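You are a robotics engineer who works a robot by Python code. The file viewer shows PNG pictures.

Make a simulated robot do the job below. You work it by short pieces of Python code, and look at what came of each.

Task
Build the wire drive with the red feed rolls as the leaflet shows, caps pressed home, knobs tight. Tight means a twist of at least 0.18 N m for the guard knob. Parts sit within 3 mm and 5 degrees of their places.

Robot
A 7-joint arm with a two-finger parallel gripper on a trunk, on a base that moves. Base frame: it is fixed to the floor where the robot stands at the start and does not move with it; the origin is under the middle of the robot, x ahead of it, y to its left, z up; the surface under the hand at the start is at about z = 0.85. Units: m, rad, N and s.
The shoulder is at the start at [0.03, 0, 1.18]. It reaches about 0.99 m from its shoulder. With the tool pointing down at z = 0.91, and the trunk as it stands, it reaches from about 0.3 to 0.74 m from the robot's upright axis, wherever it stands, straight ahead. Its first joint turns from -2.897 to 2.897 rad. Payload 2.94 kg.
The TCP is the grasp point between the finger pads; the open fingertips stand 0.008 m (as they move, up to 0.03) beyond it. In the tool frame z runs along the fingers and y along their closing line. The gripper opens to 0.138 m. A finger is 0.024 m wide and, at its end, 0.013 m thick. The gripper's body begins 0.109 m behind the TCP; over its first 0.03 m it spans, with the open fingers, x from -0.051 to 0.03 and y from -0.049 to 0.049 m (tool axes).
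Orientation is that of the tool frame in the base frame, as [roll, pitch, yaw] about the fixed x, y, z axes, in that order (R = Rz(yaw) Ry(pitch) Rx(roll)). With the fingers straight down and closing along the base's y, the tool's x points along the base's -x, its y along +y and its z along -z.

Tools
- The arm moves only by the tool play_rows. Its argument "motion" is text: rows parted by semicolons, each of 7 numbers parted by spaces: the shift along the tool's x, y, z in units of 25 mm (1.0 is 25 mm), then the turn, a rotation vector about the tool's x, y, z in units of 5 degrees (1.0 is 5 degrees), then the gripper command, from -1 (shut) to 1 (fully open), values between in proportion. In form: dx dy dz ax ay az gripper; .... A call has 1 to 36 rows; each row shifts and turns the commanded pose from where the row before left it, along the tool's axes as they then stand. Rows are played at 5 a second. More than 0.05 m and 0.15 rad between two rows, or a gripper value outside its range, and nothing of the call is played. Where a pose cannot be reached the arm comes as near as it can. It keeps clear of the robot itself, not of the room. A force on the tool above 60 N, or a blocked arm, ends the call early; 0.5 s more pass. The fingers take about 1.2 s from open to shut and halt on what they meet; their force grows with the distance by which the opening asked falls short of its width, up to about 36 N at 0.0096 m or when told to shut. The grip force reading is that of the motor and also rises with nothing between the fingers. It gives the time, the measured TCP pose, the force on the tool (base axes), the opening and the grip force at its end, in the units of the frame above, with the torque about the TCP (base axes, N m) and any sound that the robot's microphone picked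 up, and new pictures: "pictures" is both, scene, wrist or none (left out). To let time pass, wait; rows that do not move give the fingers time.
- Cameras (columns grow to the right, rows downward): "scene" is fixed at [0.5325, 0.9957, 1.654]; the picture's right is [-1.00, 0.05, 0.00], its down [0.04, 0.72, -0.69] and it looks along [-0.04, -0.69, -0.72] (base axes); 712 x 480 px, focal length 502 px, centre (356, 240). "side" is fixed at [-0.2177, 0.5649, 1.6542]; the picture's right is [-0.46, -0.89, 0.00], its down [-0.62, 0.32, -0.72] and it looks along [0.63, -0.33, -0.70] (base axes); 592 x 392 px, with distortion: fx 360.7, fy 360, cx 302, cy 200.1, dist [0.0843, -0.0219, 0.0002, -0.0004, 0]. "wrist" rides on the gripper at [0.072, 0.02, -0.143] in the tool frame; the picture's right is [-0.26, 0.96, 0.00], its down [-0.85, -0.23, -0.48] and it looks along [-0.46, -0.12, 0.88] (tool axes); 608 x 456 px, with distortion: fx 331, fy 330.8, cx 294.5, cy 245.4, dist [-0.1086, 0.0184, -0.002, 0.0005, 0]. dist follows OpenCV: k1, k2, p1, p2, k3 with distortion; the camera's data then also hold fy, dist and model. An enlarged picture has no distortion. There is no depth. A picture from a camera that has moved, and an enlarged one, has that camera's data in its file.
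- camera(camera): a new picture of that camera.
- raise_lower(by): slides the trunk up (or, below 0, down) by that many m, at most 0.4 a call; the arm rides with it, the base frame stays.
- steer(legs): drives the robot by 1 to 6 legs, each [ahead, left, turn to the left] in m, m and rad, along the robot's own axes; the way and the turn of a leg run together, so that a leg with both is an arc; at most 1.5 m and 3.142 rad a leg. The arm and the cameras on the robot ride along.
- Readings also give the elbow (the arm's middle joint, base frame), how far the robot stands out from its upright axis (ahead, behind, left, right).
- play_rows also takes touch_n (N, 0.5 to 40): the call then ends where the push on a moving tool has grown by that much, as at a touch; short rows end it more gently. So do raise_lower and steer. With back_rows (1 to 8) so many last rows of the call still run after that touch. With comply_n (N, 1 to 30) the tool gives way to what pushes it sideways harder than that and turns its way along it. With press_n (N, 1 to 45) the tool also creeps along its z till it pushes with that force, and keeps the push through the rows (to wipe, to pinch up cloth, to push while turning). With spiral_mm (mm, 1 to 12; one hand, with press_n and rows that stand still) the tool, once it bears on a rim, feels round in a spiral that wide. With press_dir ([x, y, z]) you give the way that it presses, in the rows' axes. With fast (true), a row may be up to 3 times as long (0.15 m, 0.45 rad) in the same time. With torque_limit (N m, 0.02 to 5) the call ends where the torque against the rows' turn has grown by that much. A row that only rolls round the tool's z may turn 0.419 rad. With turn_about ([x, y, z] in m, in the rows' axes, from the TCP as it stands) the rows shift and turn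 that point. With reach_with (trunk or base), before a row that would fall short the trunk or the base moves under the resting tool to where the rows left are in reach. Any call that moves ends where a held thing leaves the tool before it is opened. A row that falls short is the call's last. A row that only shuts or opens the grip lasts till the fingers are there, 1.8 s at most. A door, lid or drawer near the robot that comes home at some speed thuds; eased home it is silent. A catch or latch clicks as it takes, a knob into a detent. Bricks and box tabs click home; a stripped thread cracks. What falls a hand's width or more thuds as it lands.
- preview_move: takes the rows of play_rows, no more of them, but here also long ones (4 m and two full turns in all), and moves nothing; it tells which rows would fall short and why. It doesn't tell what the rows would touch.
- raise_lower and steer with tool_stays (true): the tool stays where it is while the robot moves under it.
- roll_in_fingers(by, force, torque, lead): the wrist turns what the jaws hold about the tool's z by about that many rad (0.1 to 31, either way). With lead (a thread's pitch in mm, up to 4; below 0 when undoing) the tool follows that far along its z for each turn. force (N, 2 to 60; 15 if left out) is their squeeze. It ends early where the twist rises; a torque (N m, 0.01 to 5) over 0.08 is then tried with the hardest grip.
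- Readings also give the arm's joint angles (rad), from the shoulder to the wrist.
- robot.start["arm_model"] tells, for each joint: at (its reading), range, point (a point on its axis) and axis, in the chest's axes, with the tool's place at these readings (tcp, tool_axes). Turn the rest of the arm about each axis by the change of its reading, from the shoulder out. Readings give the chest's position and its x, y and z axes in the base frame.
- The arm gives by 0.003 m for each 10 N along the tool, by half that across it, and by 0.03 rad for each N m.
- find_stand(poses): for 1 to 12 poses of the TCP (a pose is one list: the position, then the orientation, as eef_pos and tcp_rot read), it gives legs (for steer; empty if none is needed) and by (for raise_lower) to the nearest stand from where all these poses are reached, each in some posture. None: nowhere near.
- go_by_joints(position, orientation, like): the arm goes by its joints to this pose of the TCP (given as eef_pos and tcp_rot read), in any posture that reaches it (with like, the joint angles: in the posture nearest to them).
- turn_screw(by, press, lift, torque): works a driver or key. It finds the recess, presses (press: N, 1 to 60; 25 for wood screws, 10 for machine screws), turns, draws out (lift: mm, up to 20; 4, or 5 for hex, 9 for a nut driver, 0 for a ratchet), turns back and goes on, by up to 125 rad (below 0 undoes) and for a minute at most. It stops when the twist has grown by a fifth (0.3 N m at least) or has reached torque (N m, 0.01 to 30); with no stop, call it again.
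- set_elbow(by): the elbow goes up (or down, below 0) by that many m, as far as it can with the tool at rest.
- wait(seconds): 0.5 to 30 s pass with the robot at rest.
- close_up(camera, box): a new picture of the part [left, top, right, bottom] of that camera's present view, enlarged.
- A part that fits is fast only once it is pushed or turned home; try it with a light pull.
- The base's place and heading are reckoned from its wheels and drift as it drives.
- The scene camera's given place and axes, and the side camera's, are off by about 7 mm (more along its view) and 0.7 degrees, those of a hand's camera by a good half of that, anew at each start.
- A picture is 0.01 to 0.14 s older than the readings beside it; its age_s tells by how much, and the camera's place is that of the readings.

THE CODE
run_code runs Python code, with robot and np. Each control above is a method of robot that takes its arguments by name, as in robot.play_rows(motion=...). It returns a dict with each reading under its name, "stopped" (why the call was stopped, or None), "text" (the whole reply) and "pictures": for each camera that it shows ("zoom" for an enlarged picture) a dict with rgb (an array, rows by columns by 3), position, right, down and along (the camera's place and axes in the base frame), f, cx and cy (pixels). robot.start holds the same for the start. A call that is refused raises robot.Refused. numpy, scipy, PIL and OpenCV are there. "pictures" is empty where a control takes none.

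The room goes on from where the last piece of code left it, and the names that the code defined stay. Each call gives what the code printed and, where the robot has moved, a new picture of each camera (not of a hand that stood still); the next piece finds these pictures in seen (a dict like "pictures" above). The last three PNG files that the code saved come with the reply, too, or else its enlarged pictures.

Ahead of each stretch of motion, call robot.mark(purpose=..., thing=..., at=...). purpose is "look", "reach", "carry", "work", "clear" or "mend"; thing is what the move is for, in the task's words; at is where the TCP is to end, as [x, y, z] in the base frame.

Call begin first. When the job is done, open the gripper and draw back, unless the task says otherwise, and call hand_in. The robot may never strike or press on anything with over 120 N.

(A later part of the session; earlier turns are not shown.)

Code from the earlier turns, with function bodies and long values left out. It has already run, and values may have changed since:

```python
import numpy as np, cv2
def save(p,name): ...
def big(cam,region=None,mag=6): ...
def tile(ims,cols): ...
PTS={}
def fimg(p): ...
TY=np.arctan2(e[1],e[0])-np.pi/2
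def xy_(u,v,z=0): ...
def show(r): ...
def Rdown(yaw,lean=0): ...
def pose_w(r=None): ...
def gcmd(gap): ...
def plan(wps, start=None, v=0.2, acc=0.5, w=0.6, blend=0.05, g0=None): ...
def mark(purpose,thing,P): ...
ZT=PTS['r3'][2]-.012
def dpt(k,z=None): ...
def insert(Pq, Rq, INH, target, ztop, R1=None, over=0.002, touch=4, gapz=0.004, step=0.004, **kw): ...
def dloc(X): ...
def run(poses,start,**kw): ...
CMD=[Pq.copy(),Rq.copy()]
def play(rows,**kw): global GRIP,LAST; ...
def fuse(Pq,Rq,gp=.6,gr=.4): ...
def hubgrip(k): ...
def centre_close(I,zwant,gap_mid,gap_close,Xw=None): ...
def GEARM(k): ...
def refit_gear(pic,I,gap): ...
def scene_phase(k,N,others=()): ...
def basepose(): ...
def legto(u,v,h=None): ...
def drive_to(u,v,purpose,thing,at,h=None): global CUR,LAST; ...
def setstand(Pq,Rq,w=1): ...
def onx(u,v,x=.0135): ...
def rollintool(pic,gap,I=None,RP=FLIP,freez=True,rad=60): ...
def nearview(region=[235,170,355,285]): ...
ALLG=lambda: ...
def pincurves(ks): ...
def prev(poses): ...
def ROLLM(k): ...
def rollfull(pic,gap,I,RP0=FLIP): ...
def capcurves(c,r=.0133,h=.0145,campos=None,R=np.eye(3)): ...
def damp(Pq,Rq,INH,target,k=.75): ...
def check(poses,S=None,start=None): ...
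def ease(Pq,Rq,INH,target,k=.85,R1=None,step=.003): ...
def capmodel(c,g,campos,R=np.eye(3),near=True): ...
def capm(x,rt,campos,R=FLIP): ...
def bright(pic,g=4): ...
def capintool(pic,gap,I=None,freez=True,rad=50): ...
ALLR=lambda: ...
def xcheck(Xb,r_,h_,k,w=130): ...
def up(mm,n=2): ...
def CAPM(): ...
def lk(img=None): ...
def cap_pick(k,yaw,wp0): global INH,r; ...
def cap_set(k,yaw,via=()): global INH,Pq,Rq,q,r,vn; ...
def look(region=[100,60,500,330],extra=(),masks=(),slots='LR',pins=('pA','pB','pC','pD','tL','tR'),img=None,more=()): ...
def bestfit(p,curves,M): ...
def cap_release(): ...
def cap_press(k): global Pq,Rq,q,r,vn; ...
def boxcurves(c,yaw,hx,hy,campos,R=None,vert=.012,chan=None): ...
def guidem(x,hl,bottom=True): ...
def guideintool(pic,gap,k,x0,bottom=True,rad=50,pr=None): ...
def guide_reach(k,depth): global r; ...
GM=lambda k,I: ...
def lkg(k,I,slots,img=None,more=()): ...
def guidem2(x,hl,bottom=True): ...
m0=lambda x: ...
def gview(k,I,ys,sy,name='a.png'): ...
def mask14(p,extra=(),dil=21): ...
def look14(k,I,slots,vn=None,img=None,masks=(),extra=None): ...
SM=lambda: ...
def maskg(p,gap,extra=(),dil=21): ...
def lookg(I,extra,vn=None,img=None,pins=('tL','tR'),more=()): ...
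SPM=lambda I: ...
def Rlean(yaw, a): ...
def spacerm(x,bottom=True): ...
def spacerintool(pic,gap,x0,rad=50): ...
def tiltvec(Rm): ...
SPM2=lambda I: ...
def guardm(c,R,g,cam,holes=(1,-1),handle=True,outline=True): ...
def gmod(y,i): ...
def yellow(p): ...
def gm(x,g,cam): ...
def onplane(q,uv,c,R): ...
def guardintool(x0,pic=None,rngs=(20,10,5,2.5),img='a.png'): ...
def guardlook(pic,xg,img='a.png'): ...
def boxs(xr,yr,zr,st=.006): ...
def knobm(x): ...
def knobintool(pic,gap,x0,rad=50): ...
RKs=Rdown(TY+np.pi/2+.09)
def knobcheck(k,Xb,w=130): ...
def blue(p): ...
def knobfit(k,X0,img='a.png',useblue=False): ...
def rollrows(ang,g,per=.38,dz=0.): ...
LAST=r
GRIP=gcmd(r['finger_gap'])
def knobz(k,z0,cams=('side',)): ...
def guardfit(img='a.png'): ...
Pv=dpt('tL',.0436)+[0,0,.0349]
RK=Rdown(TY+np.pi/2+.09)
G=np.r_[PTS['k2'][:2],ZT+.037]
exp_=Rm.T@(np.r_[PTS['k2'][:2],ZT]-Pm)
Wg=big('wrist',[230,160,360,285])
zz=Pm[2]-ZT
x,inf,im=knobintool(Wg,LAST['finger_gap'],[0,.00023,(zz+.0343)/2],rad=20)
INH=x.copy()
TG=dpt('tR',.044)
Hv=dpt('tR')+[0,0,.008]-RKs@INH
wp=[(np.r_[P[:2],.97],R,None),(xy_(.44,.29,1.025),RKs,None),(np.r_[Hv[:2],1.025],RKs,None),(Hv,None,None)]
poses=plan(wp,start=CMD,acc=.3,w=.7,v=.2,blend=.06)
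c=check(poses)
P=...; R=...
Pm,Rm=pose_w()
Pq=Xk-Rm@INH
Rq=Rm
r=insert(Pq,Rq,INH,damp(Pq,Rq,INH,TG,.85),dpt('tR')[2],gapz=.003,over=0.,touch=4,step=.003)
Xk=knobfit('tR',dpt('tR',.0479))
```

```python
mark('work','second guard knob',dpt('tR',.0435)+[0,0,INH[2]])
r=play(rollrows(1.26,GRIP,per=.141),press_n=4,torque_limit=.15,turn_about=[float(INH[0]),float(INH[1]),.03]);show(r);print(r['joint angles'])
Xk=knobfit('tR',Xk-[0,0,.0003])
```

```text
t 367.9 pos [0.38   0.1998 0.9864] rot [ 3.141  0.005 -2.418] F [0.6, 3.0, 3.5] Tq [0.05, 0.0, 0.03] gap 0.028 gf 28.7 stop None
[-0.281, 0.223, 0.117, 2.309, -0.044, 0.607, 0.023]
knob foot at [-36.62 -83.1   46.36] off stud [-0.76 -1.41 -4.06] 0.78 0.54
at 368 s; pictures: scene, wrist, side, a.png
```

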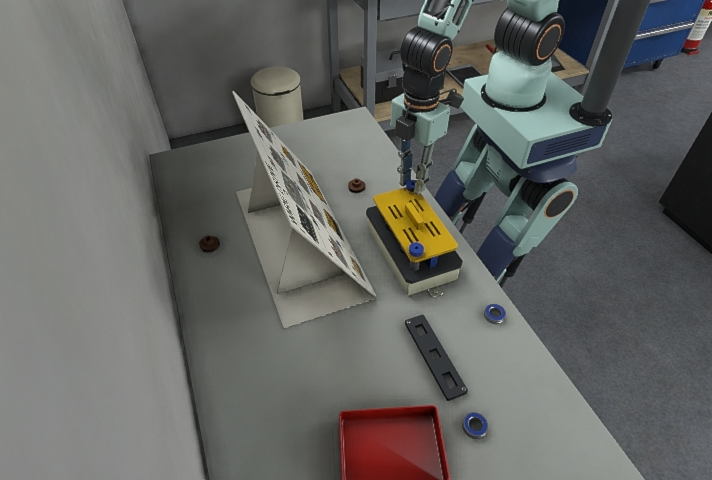

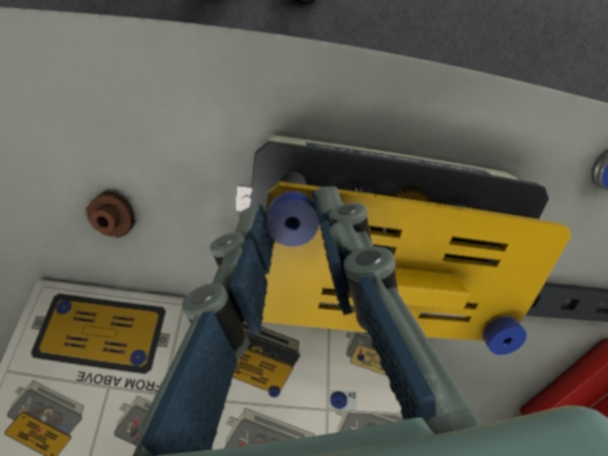

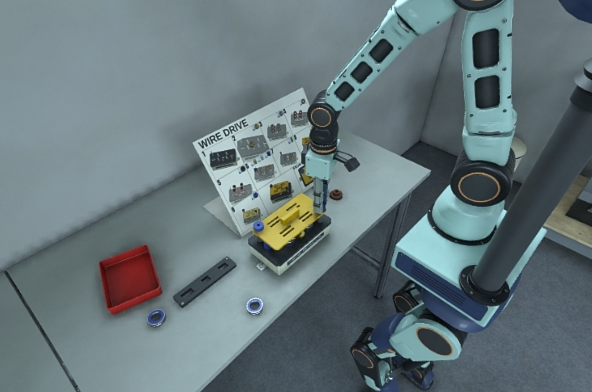

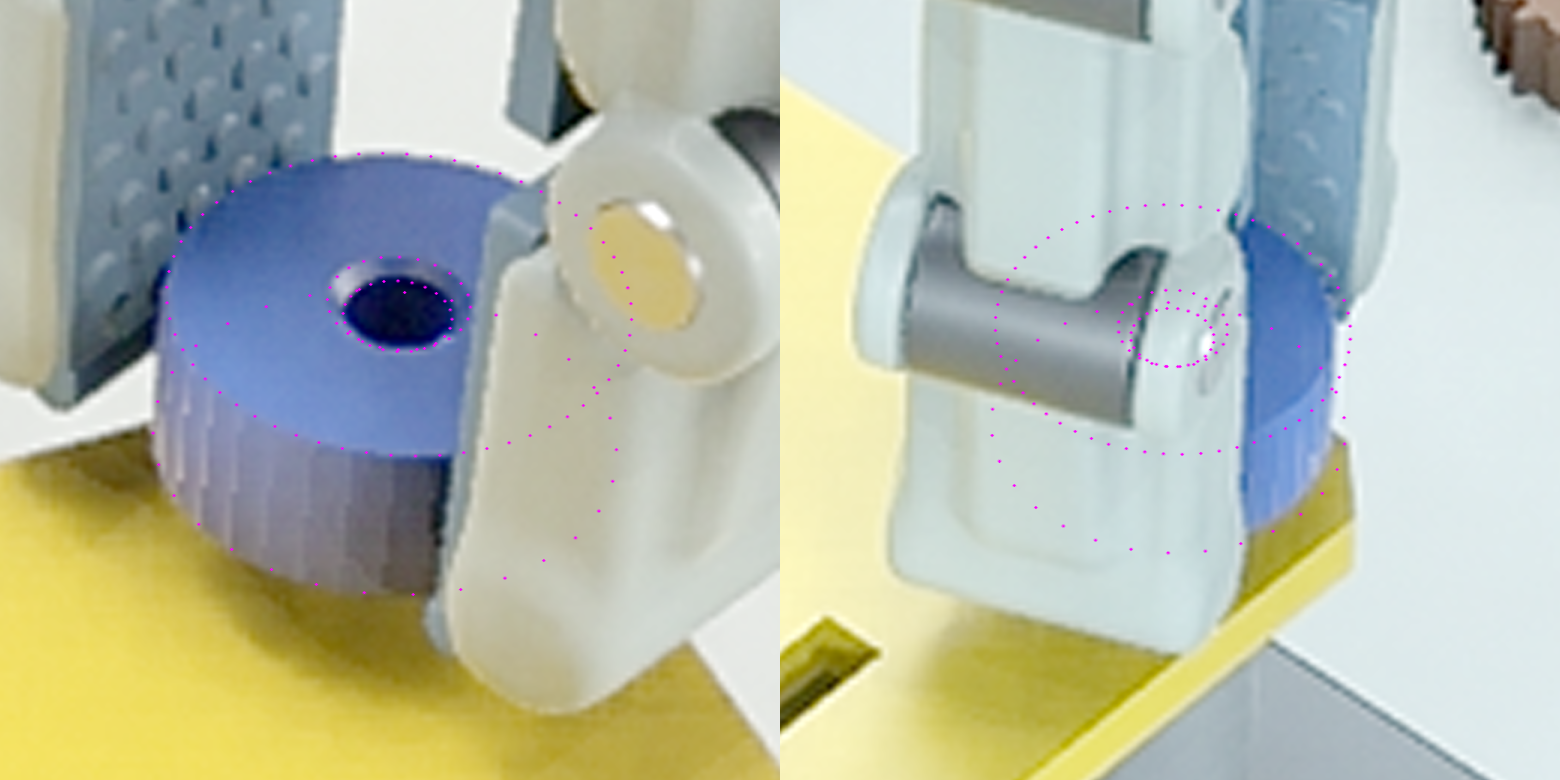

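```python
z_=knobz('tR',.0476,cams=('scene',));assert .047<z_<.0482
r=robot.roll_in_fingers(by=29,force=15,torque=.26,lead=1.0);LAST=r;print(r['text'])
CMD[:]=list(pose_w());GRIP=gcmd(r['finger_gap'])
knobz('tR',.0436,cams=('scene',));knobz('tR',.0436,cams=('side',))
save(tile(knobcheck('tR',dpt('tR',.0436)),2),'a.png')
```

```text
tR ('scene',) foot z 47.87 0.91
time: 435.1
eef_pos: [0.3796, 0.1985, 0.9831]
tcp_rot: [-3.138, 0.007, 0.18]
force: [-0.1, 0.3, 0.1]
mean force: [-0.17, -0.14, -0.38]
wrist_torque: [-0.01, 0.02, 0.02]
finger_gap: 0.042
grasp_force: 0.0
joint angles: [-1.4, 0.501, -1.168, 2.307, 0.702, 0.761, 3.007]
elbow: [0.1231, 0.1634, 1.4917]
trunk travel left (down, up): [-0.402, 0.051]
robot x, y, heading: [0.0918, -0.032, 0.314]
stands out: [0.441, 0.283, 0.283, 0.283]
chest position: [0.0908, -0.0324, 1.1826]
chest axes: [[0.9506, 0.3104, 0.0], [-0.3104, 0.9506, 0.0], [0.0, 0.0, 1.0]]
stops so far: 1
fingers rolled: 22.515
strokes: 8
tR ('scene',) foot z 44.29 0.82
tR ('side',) foot z 44.08 0.84
at 435 s; pictures: scene, wrist, side, a.png
```

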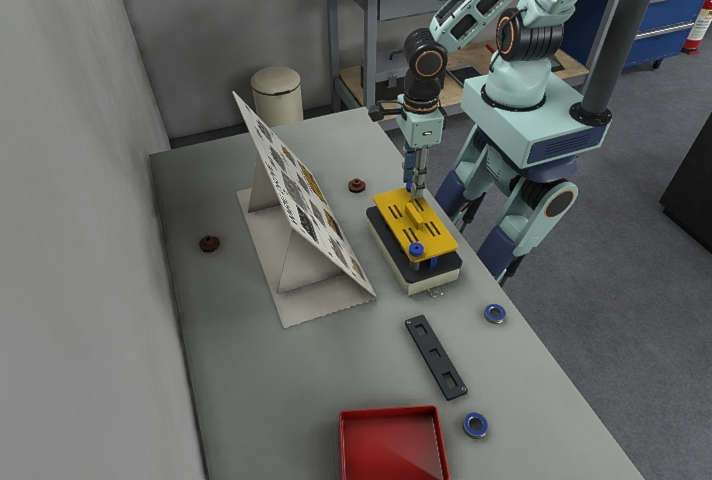

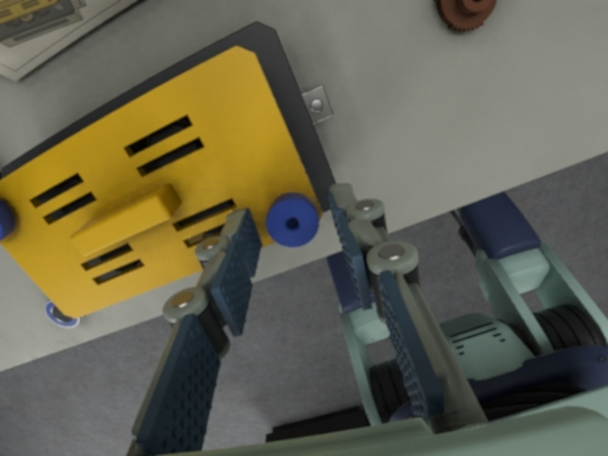

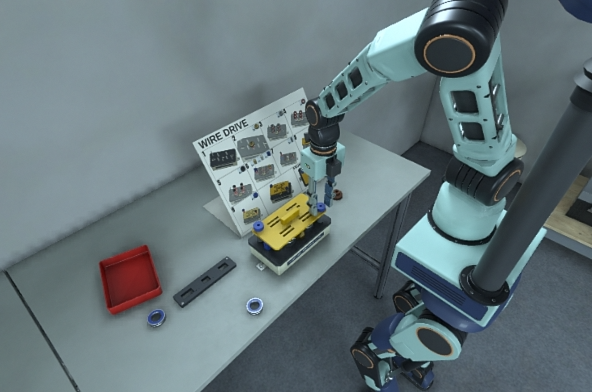

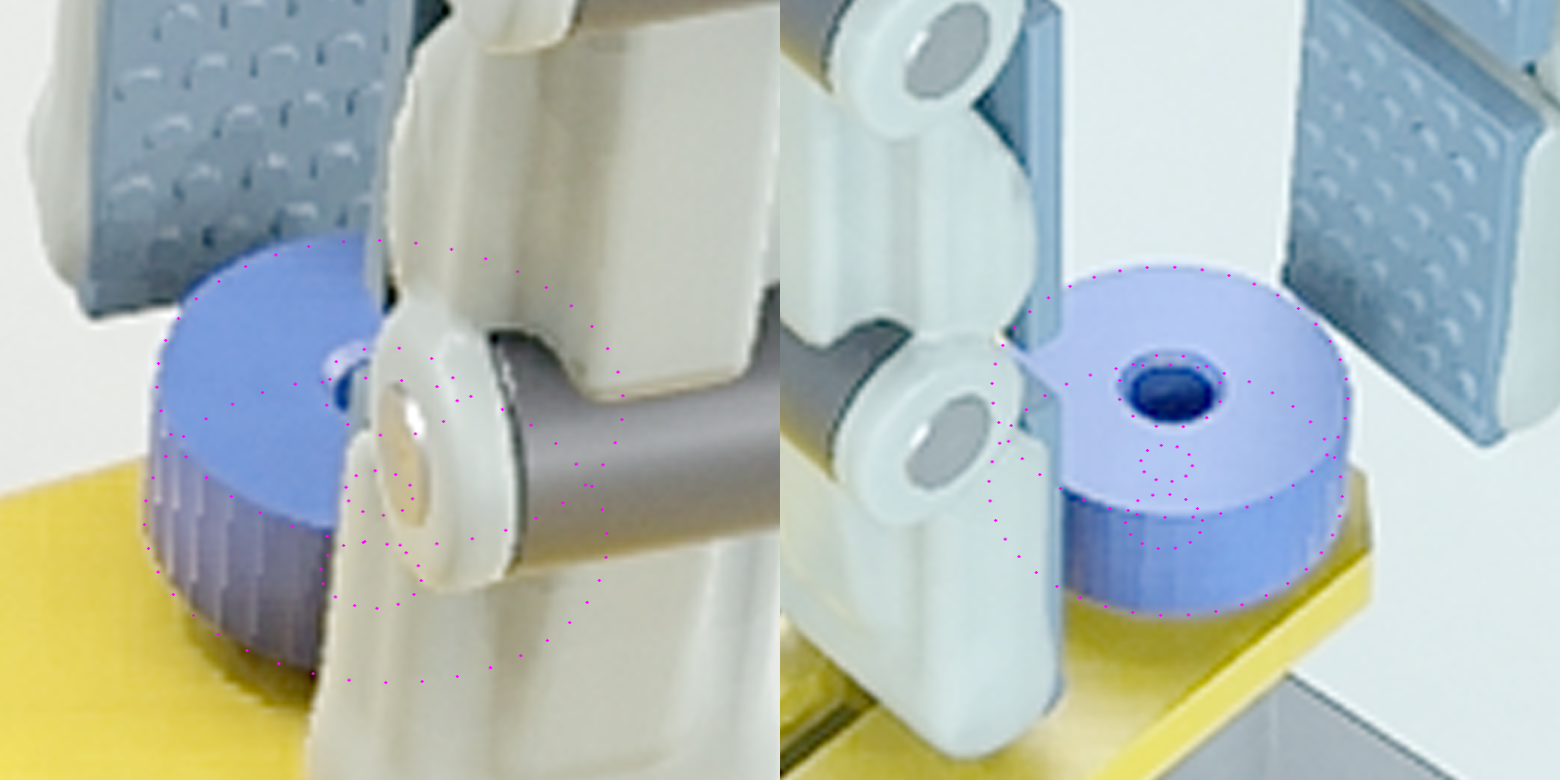

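```python
r=play(rollrows(-3.4,gcmd(.041),per=.39));show(r);print(r['joint angles'],r['joints allow a turn about the tool\'s z of'])
Wg=big('wrist',[230,160,360,285]);fimg(Wg);Pm,Rm=pose_w()
x,inf,im=knobintool(Wg,LAST['finger_gap'],[0,0,Pm[2]-dpt('tR',.0441)[2]],rad=40);save(im,'a.png')
```

```text
t 437.6 pos [0.3793 0.1985 0.9833] rot [-3.141e+00 -3.000e-03 -2.698e+00] F [-0.5, 0.5, 0.1] Tq [0.03, -0.01, 0.01] gap 0.0409 gf 0.1 stop None
[-0.747, 0.251, -0.389, 2.309, 0.168, 0.609, 0.103] [3.84, -4.363]
knob in tool [-1.18 -0.13 34.57] 0.52 0.94
at 438 s; pictures: scene, wrist, side, a.png
```

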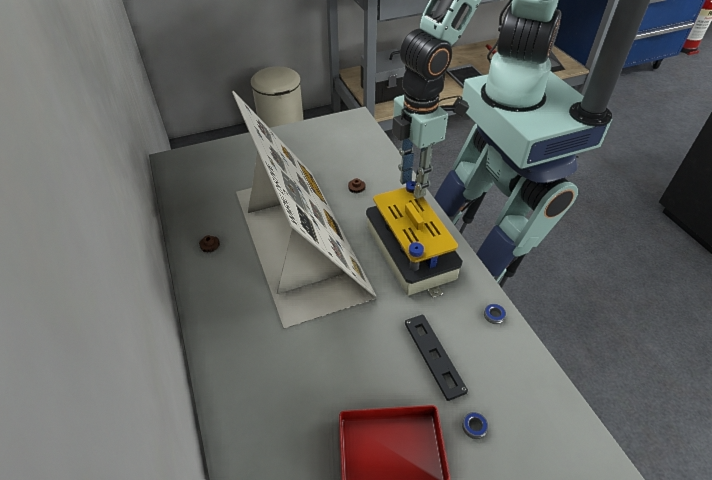

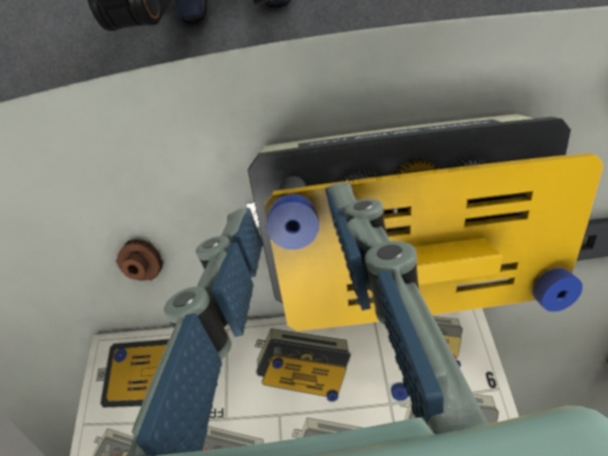

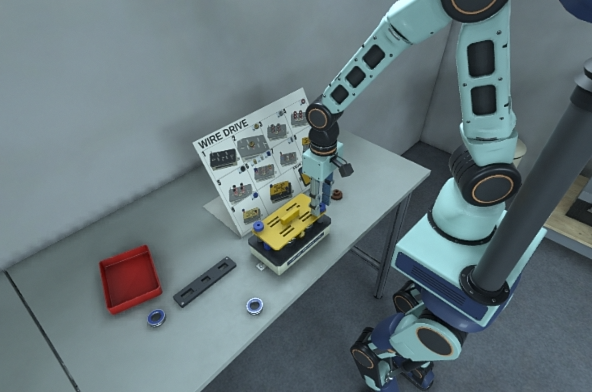

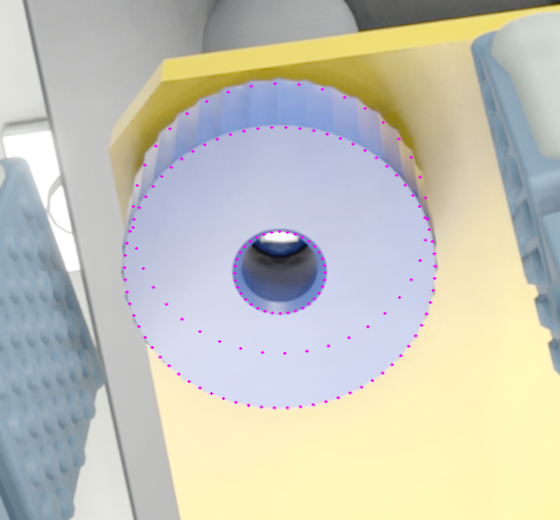

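```python
r=robot.roll_in_fingers(by=6,force=15,torque=.26,lead=1.0);LAST=r;print(r['text'])
CMD[:]=list(pose_w());GRIP=gcmd(r['finger_gap'])
knobz('tR',.0436,cams=('scene',));knobz('tR',.0436,cams=('side',));knobz('tL',.0436,cams=('scene',));knobz('tL',.0436,cams=('side',))
save(tile(knobcheck('tR',dpt('tR',.0436)),2),'a.png')
```

```text
time: 450.2
eef_pos: [0.3799, 0.1987, 0.9809]
tcp_rot: [-3.14, -0.003, 1.658]
force: [0.0, -0.5, 0.5]
mean force: [-0.08, 0.05, 0.05]
wrist_torque: [0.03, 0.0, -0.02]
finger_gap: 0.041
grasp_force: 0.0
joint angles: [-1.061, 0.307, -0.742, 2.311, 0.36, 0.63, 1.85]
elbow: [0.1683, 0.1062, 1.5172]
trunk travel left (down, up): [-0.403, 0.051]
robot x, y, heading: [0.0918, -0.032, 0.314]
stands out: [0.403, 0.283, 0.283, 0.283]
chest position: [0.0909, -0.0317, 1.182]
chest axes: [[0.9506, 0.3104, 0.0], [-0.3104, 0.9506, 0.0], [0.0, 0.0, 1.0]]
stops so far: 1
fingers rolled: 1.484
strokes: 3
stopped: the twist at the wrist rose to the torque asked for
tR ('scene',) foot z 43.96 0.91
tR ('side',) foot z 43.81 0.86
tL ('scene',) foot z 43.72 0.93
tL ('side',) foot z 43.57 0.96
at 450 s; pictures: scene, wrist, side, a.png
```

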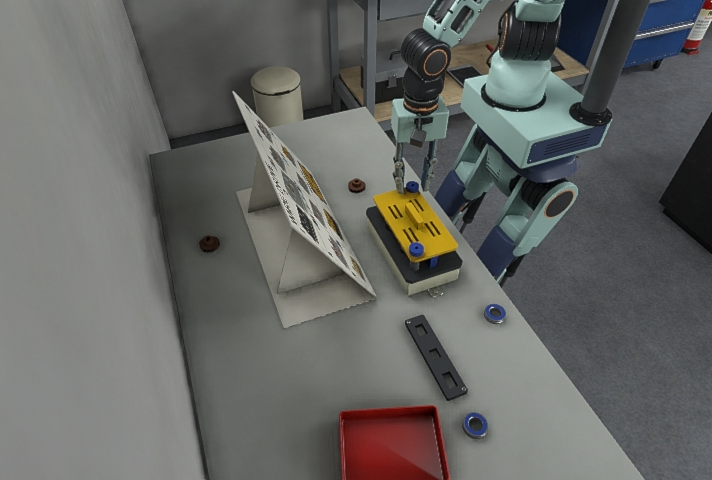

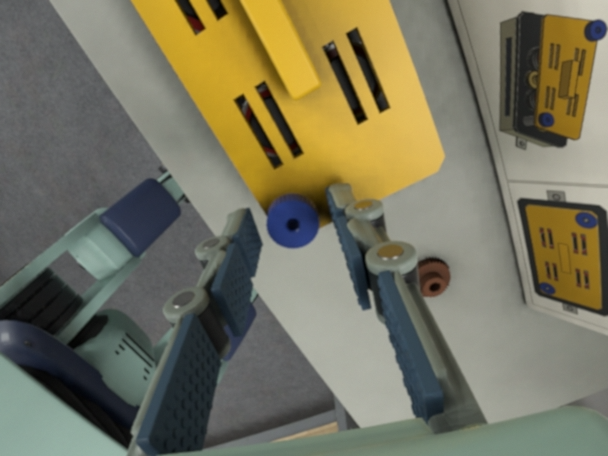

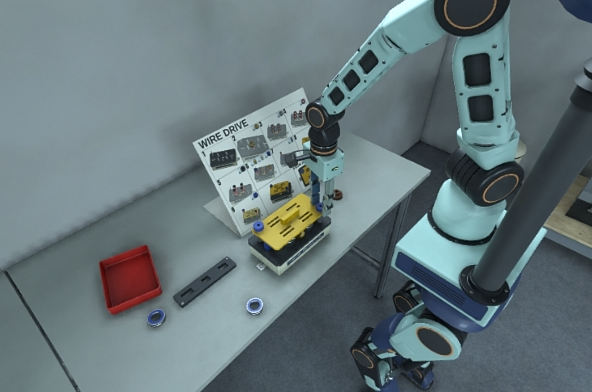

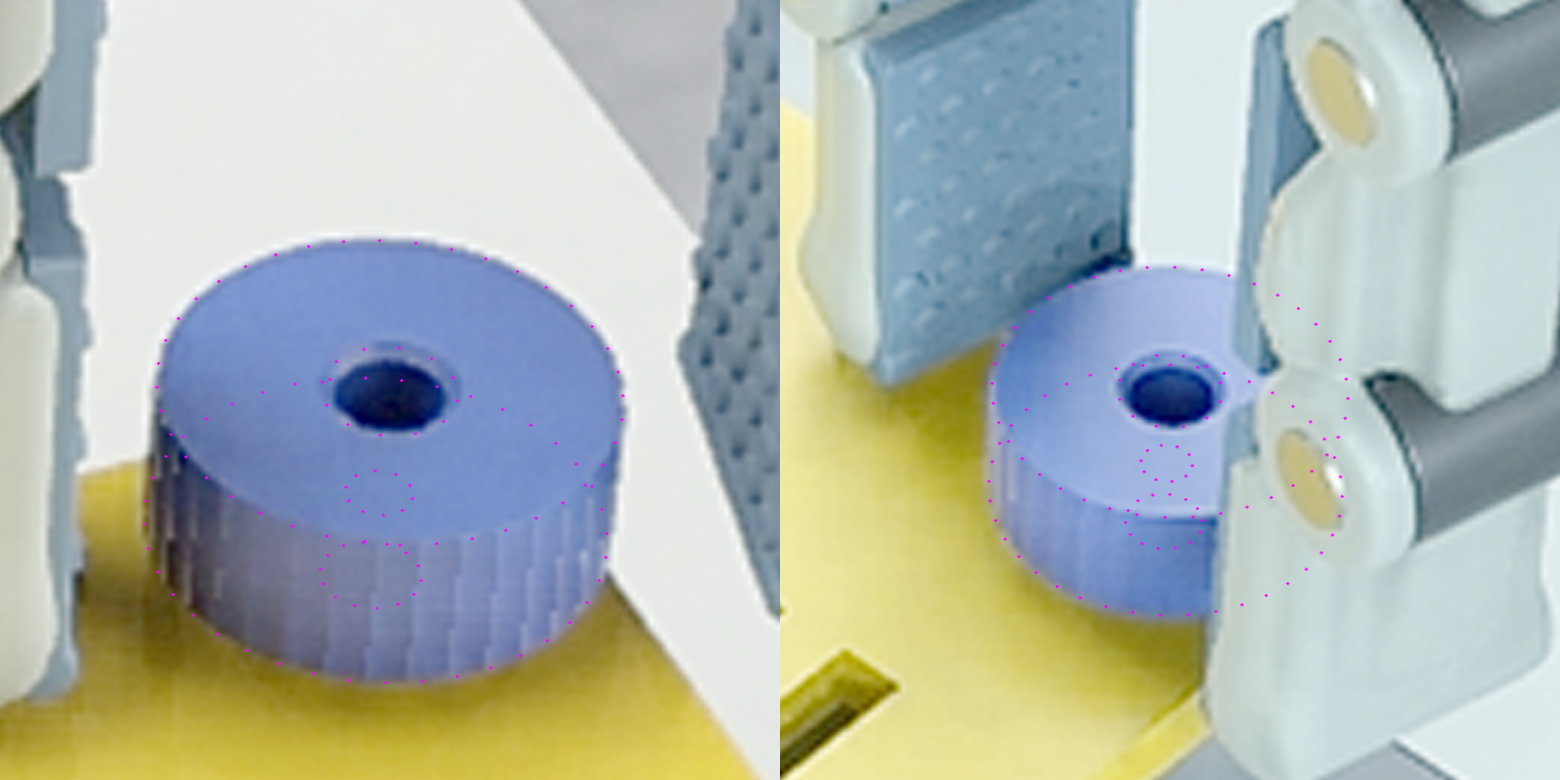

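```python
P,R=CMD;E=xy_(.48,-.10,1.07)
wp=[(np.r_[P[:2],1.025],R,GRIP),(E,R,1.0)]
poses=plan(wp,start=CMD,acc=.25,w=.7,v=.16,blend=.04);c=check(poses);prev(poses);assert c[5]>.07 and c[0]>.05
mark('clear','wire drive',E);r=run(poses+poses[-1:],CMD);print(r['text'])
A=big('scene',[355,170,475,305]);B=big('side',[235,185,345,285])
save(cv2.resize(bright(A)['rgb'],None,fx=1.5,fy=1.5,interpolation=cv2.INTER_CUBIC),'a.png');save(cv2.resize(B['rgb'],None,fx=1.8,fy=1.8,interpolation=cv2.INTER_CUBIC),'b.png')
yg=guardfit(None);knobfit('tL',dpt('tL',.0437),img=None);knobfit('tR',dpt('tR',.0437),img=None)
```

```text
rows 10 clear: hand-leaflet 0.137 at [ 0.48 -0.1   1.07] forearm-leaflet 0.290 wall 0.403 reach 0.349..0.407 elbow out 0.071
every row is in reach
t 452.5 pos [0.4812 0.0632 1.0722] rot [ 3.141 -0.005  1.658] F [-0.2, -0.6, -0.1] Tq [0.01, -0.01, 0.0] gap 0.1378 gf 0.1 stop None
 rows 11 err mm [-1.8   0.36  2.2 ] rot err [ 2.2 -2.  -0. ] elbow [ 0.19  -0.025  1.532] J [-0.77, 0.194, -0.935, 2.124, 0.204, 0.911, 1.518]
time: 452.5
eef_pos: [0.4812, 0.0632, 1.0722]
tcp_rot: [3.141, -0.005, 1.658]
force: [-0.2, -0.6, -0.1]
wrist_torque: [0.01, -0.01, 0.0]
finger_gap: 0.1378
grasp_force: 0.1
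joint angles: [-0.77, 0.194, -0.935, 2.124, 0.204, 0.911, 1.518]
elbow: [0.1844, 0.0427, 1.5322]
joints allow a turn about the tool's z of: [2.443, -4.712]
trunk travel left (down, up): [-0.403, 0.051]
robot x, y, heading: [0.0918, -0.032, 0.314]
stands out: [0.493, 0.283, 0.283, 0.283]
chest position: [0.091, -0.0316, 1.182]
chest axes: [[0.9506, 0.3104, -0.0002], [-0.3104, 0.9506, 0.0], [0.0002, 0.0001, 1.0]]
stops so far: 1
guard offset [-0.02  0.44 -0.19 -2.92 -1.13 -1.76] top z 43.51 0.92 0.17
knob foot at [35.93 81.83 43.68] off stud [ 0.07  0.14 -6.73] 0.94 0.26
knob foot at [-35.94 -81.8   43.74] off stud [-0.09 -0.1  -6.67] 0.93 0.17
at 453 s; pictures: scene, wrist, side, a.png, b.png
```

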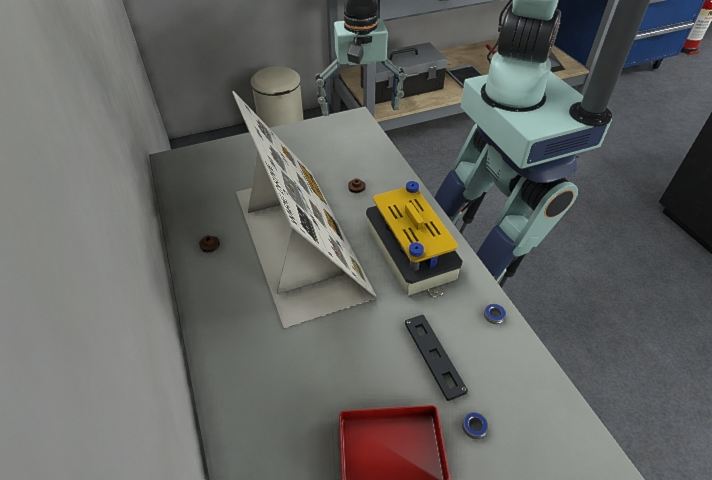

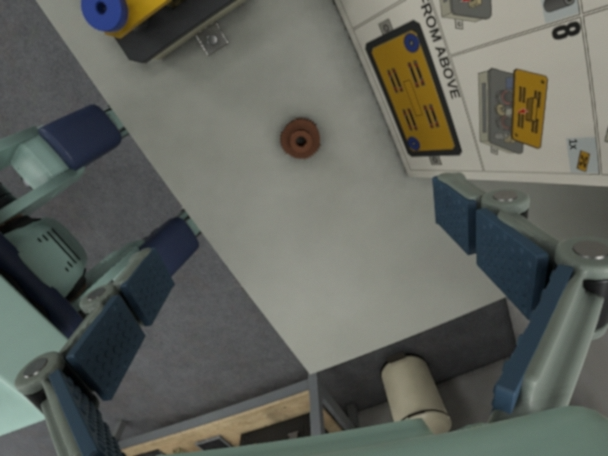

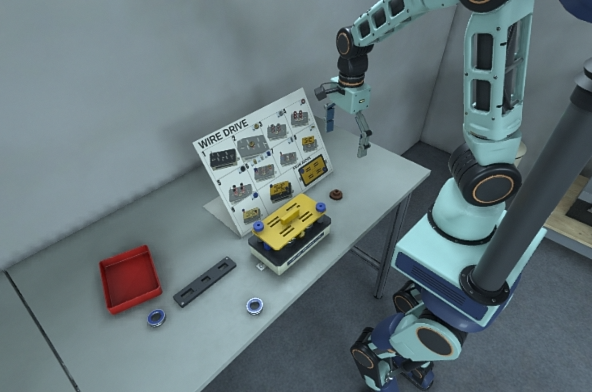

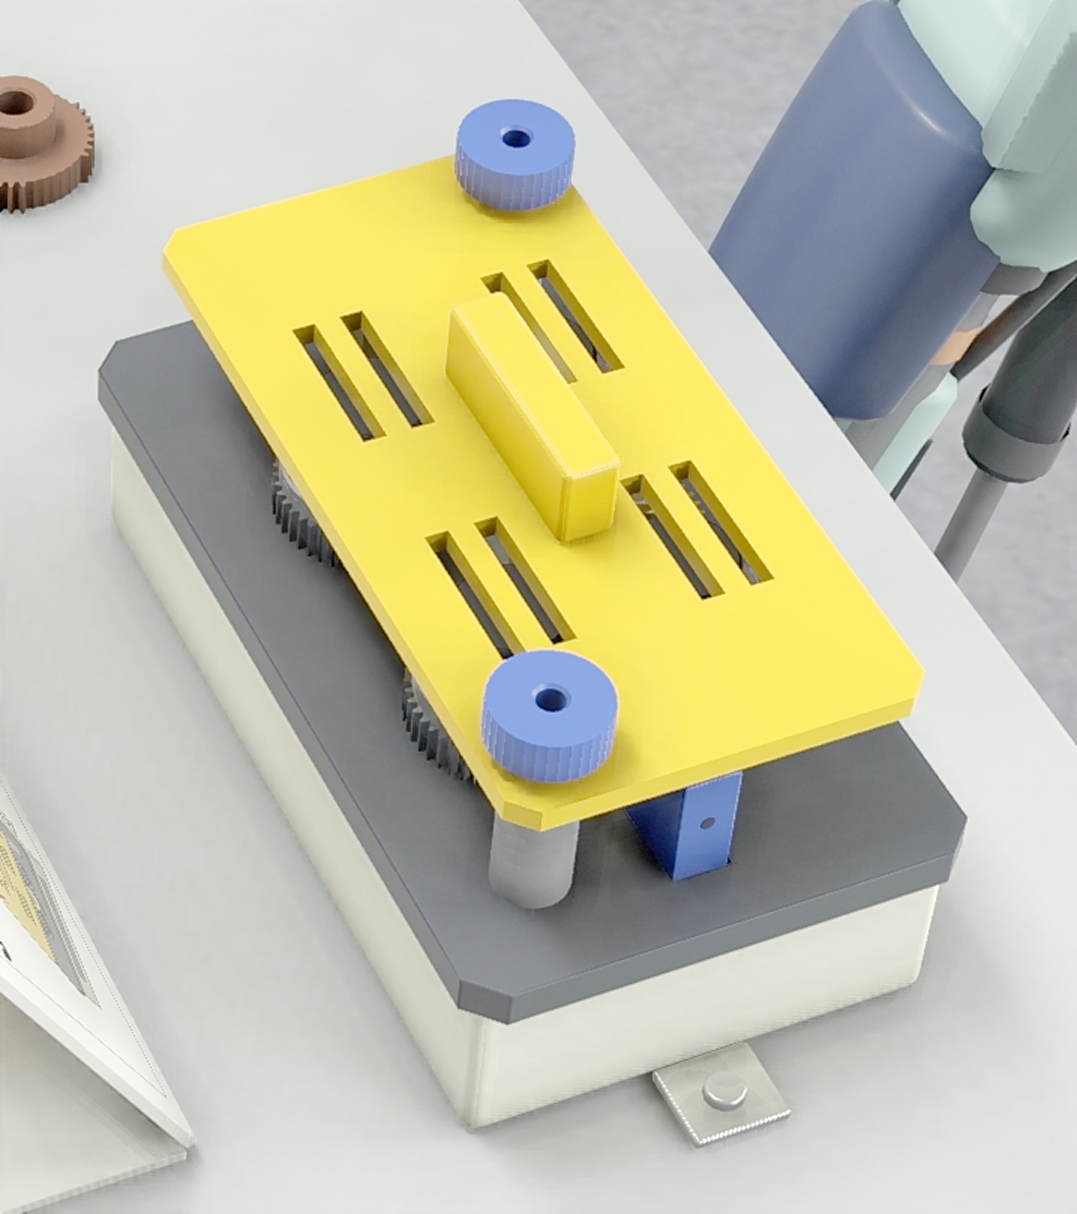

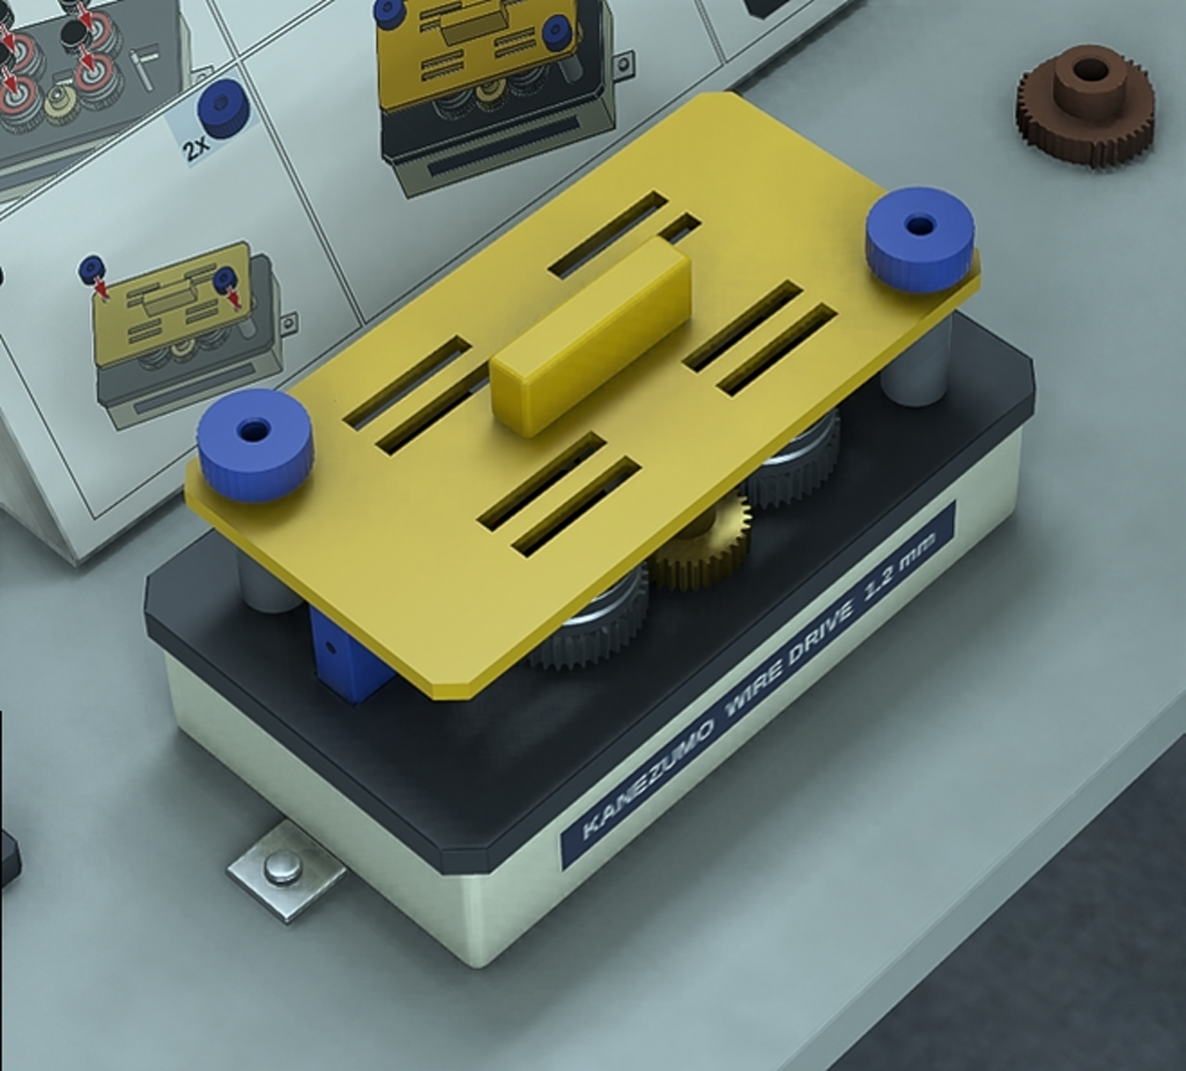

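```python
a=robot.start['pictures']['scene']['rgb'];b=robot.camera(camera='scene')['pictures']['scene']['rgb']
save(cv2.resize(np.hstack([a[60:,130:560],b[60:,130:560]]),None,fx=2,fy=2,interpolation=cv2.INTER_CUBIC),'a.png')
```

```text
at 453 s; pictures: a.png
```

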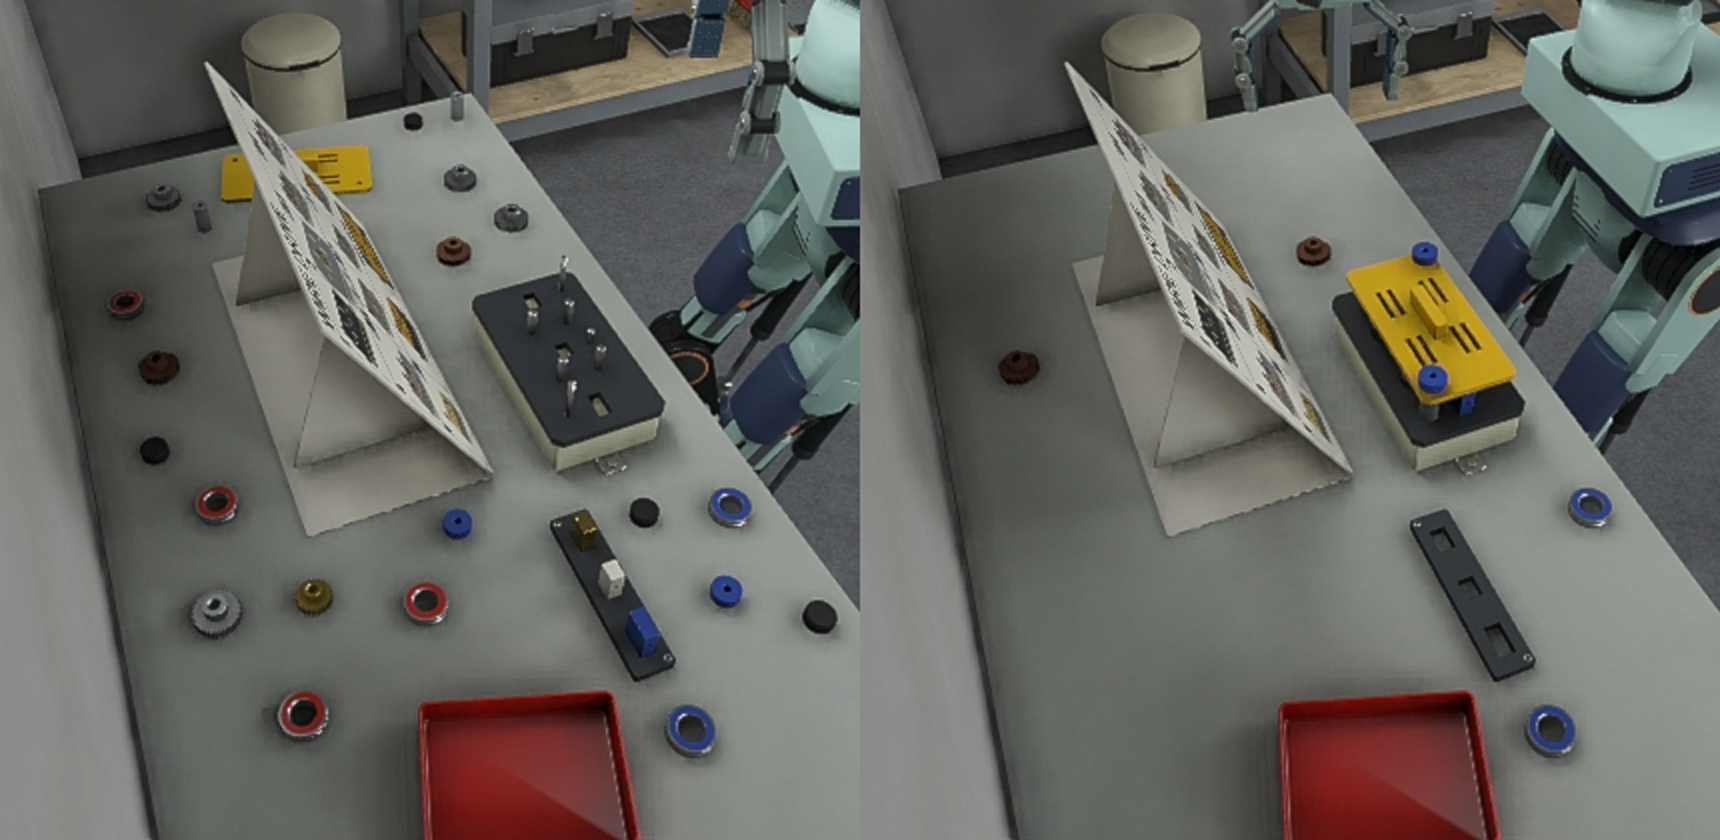

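Request:
hand_in()

```text
Handed in.
```

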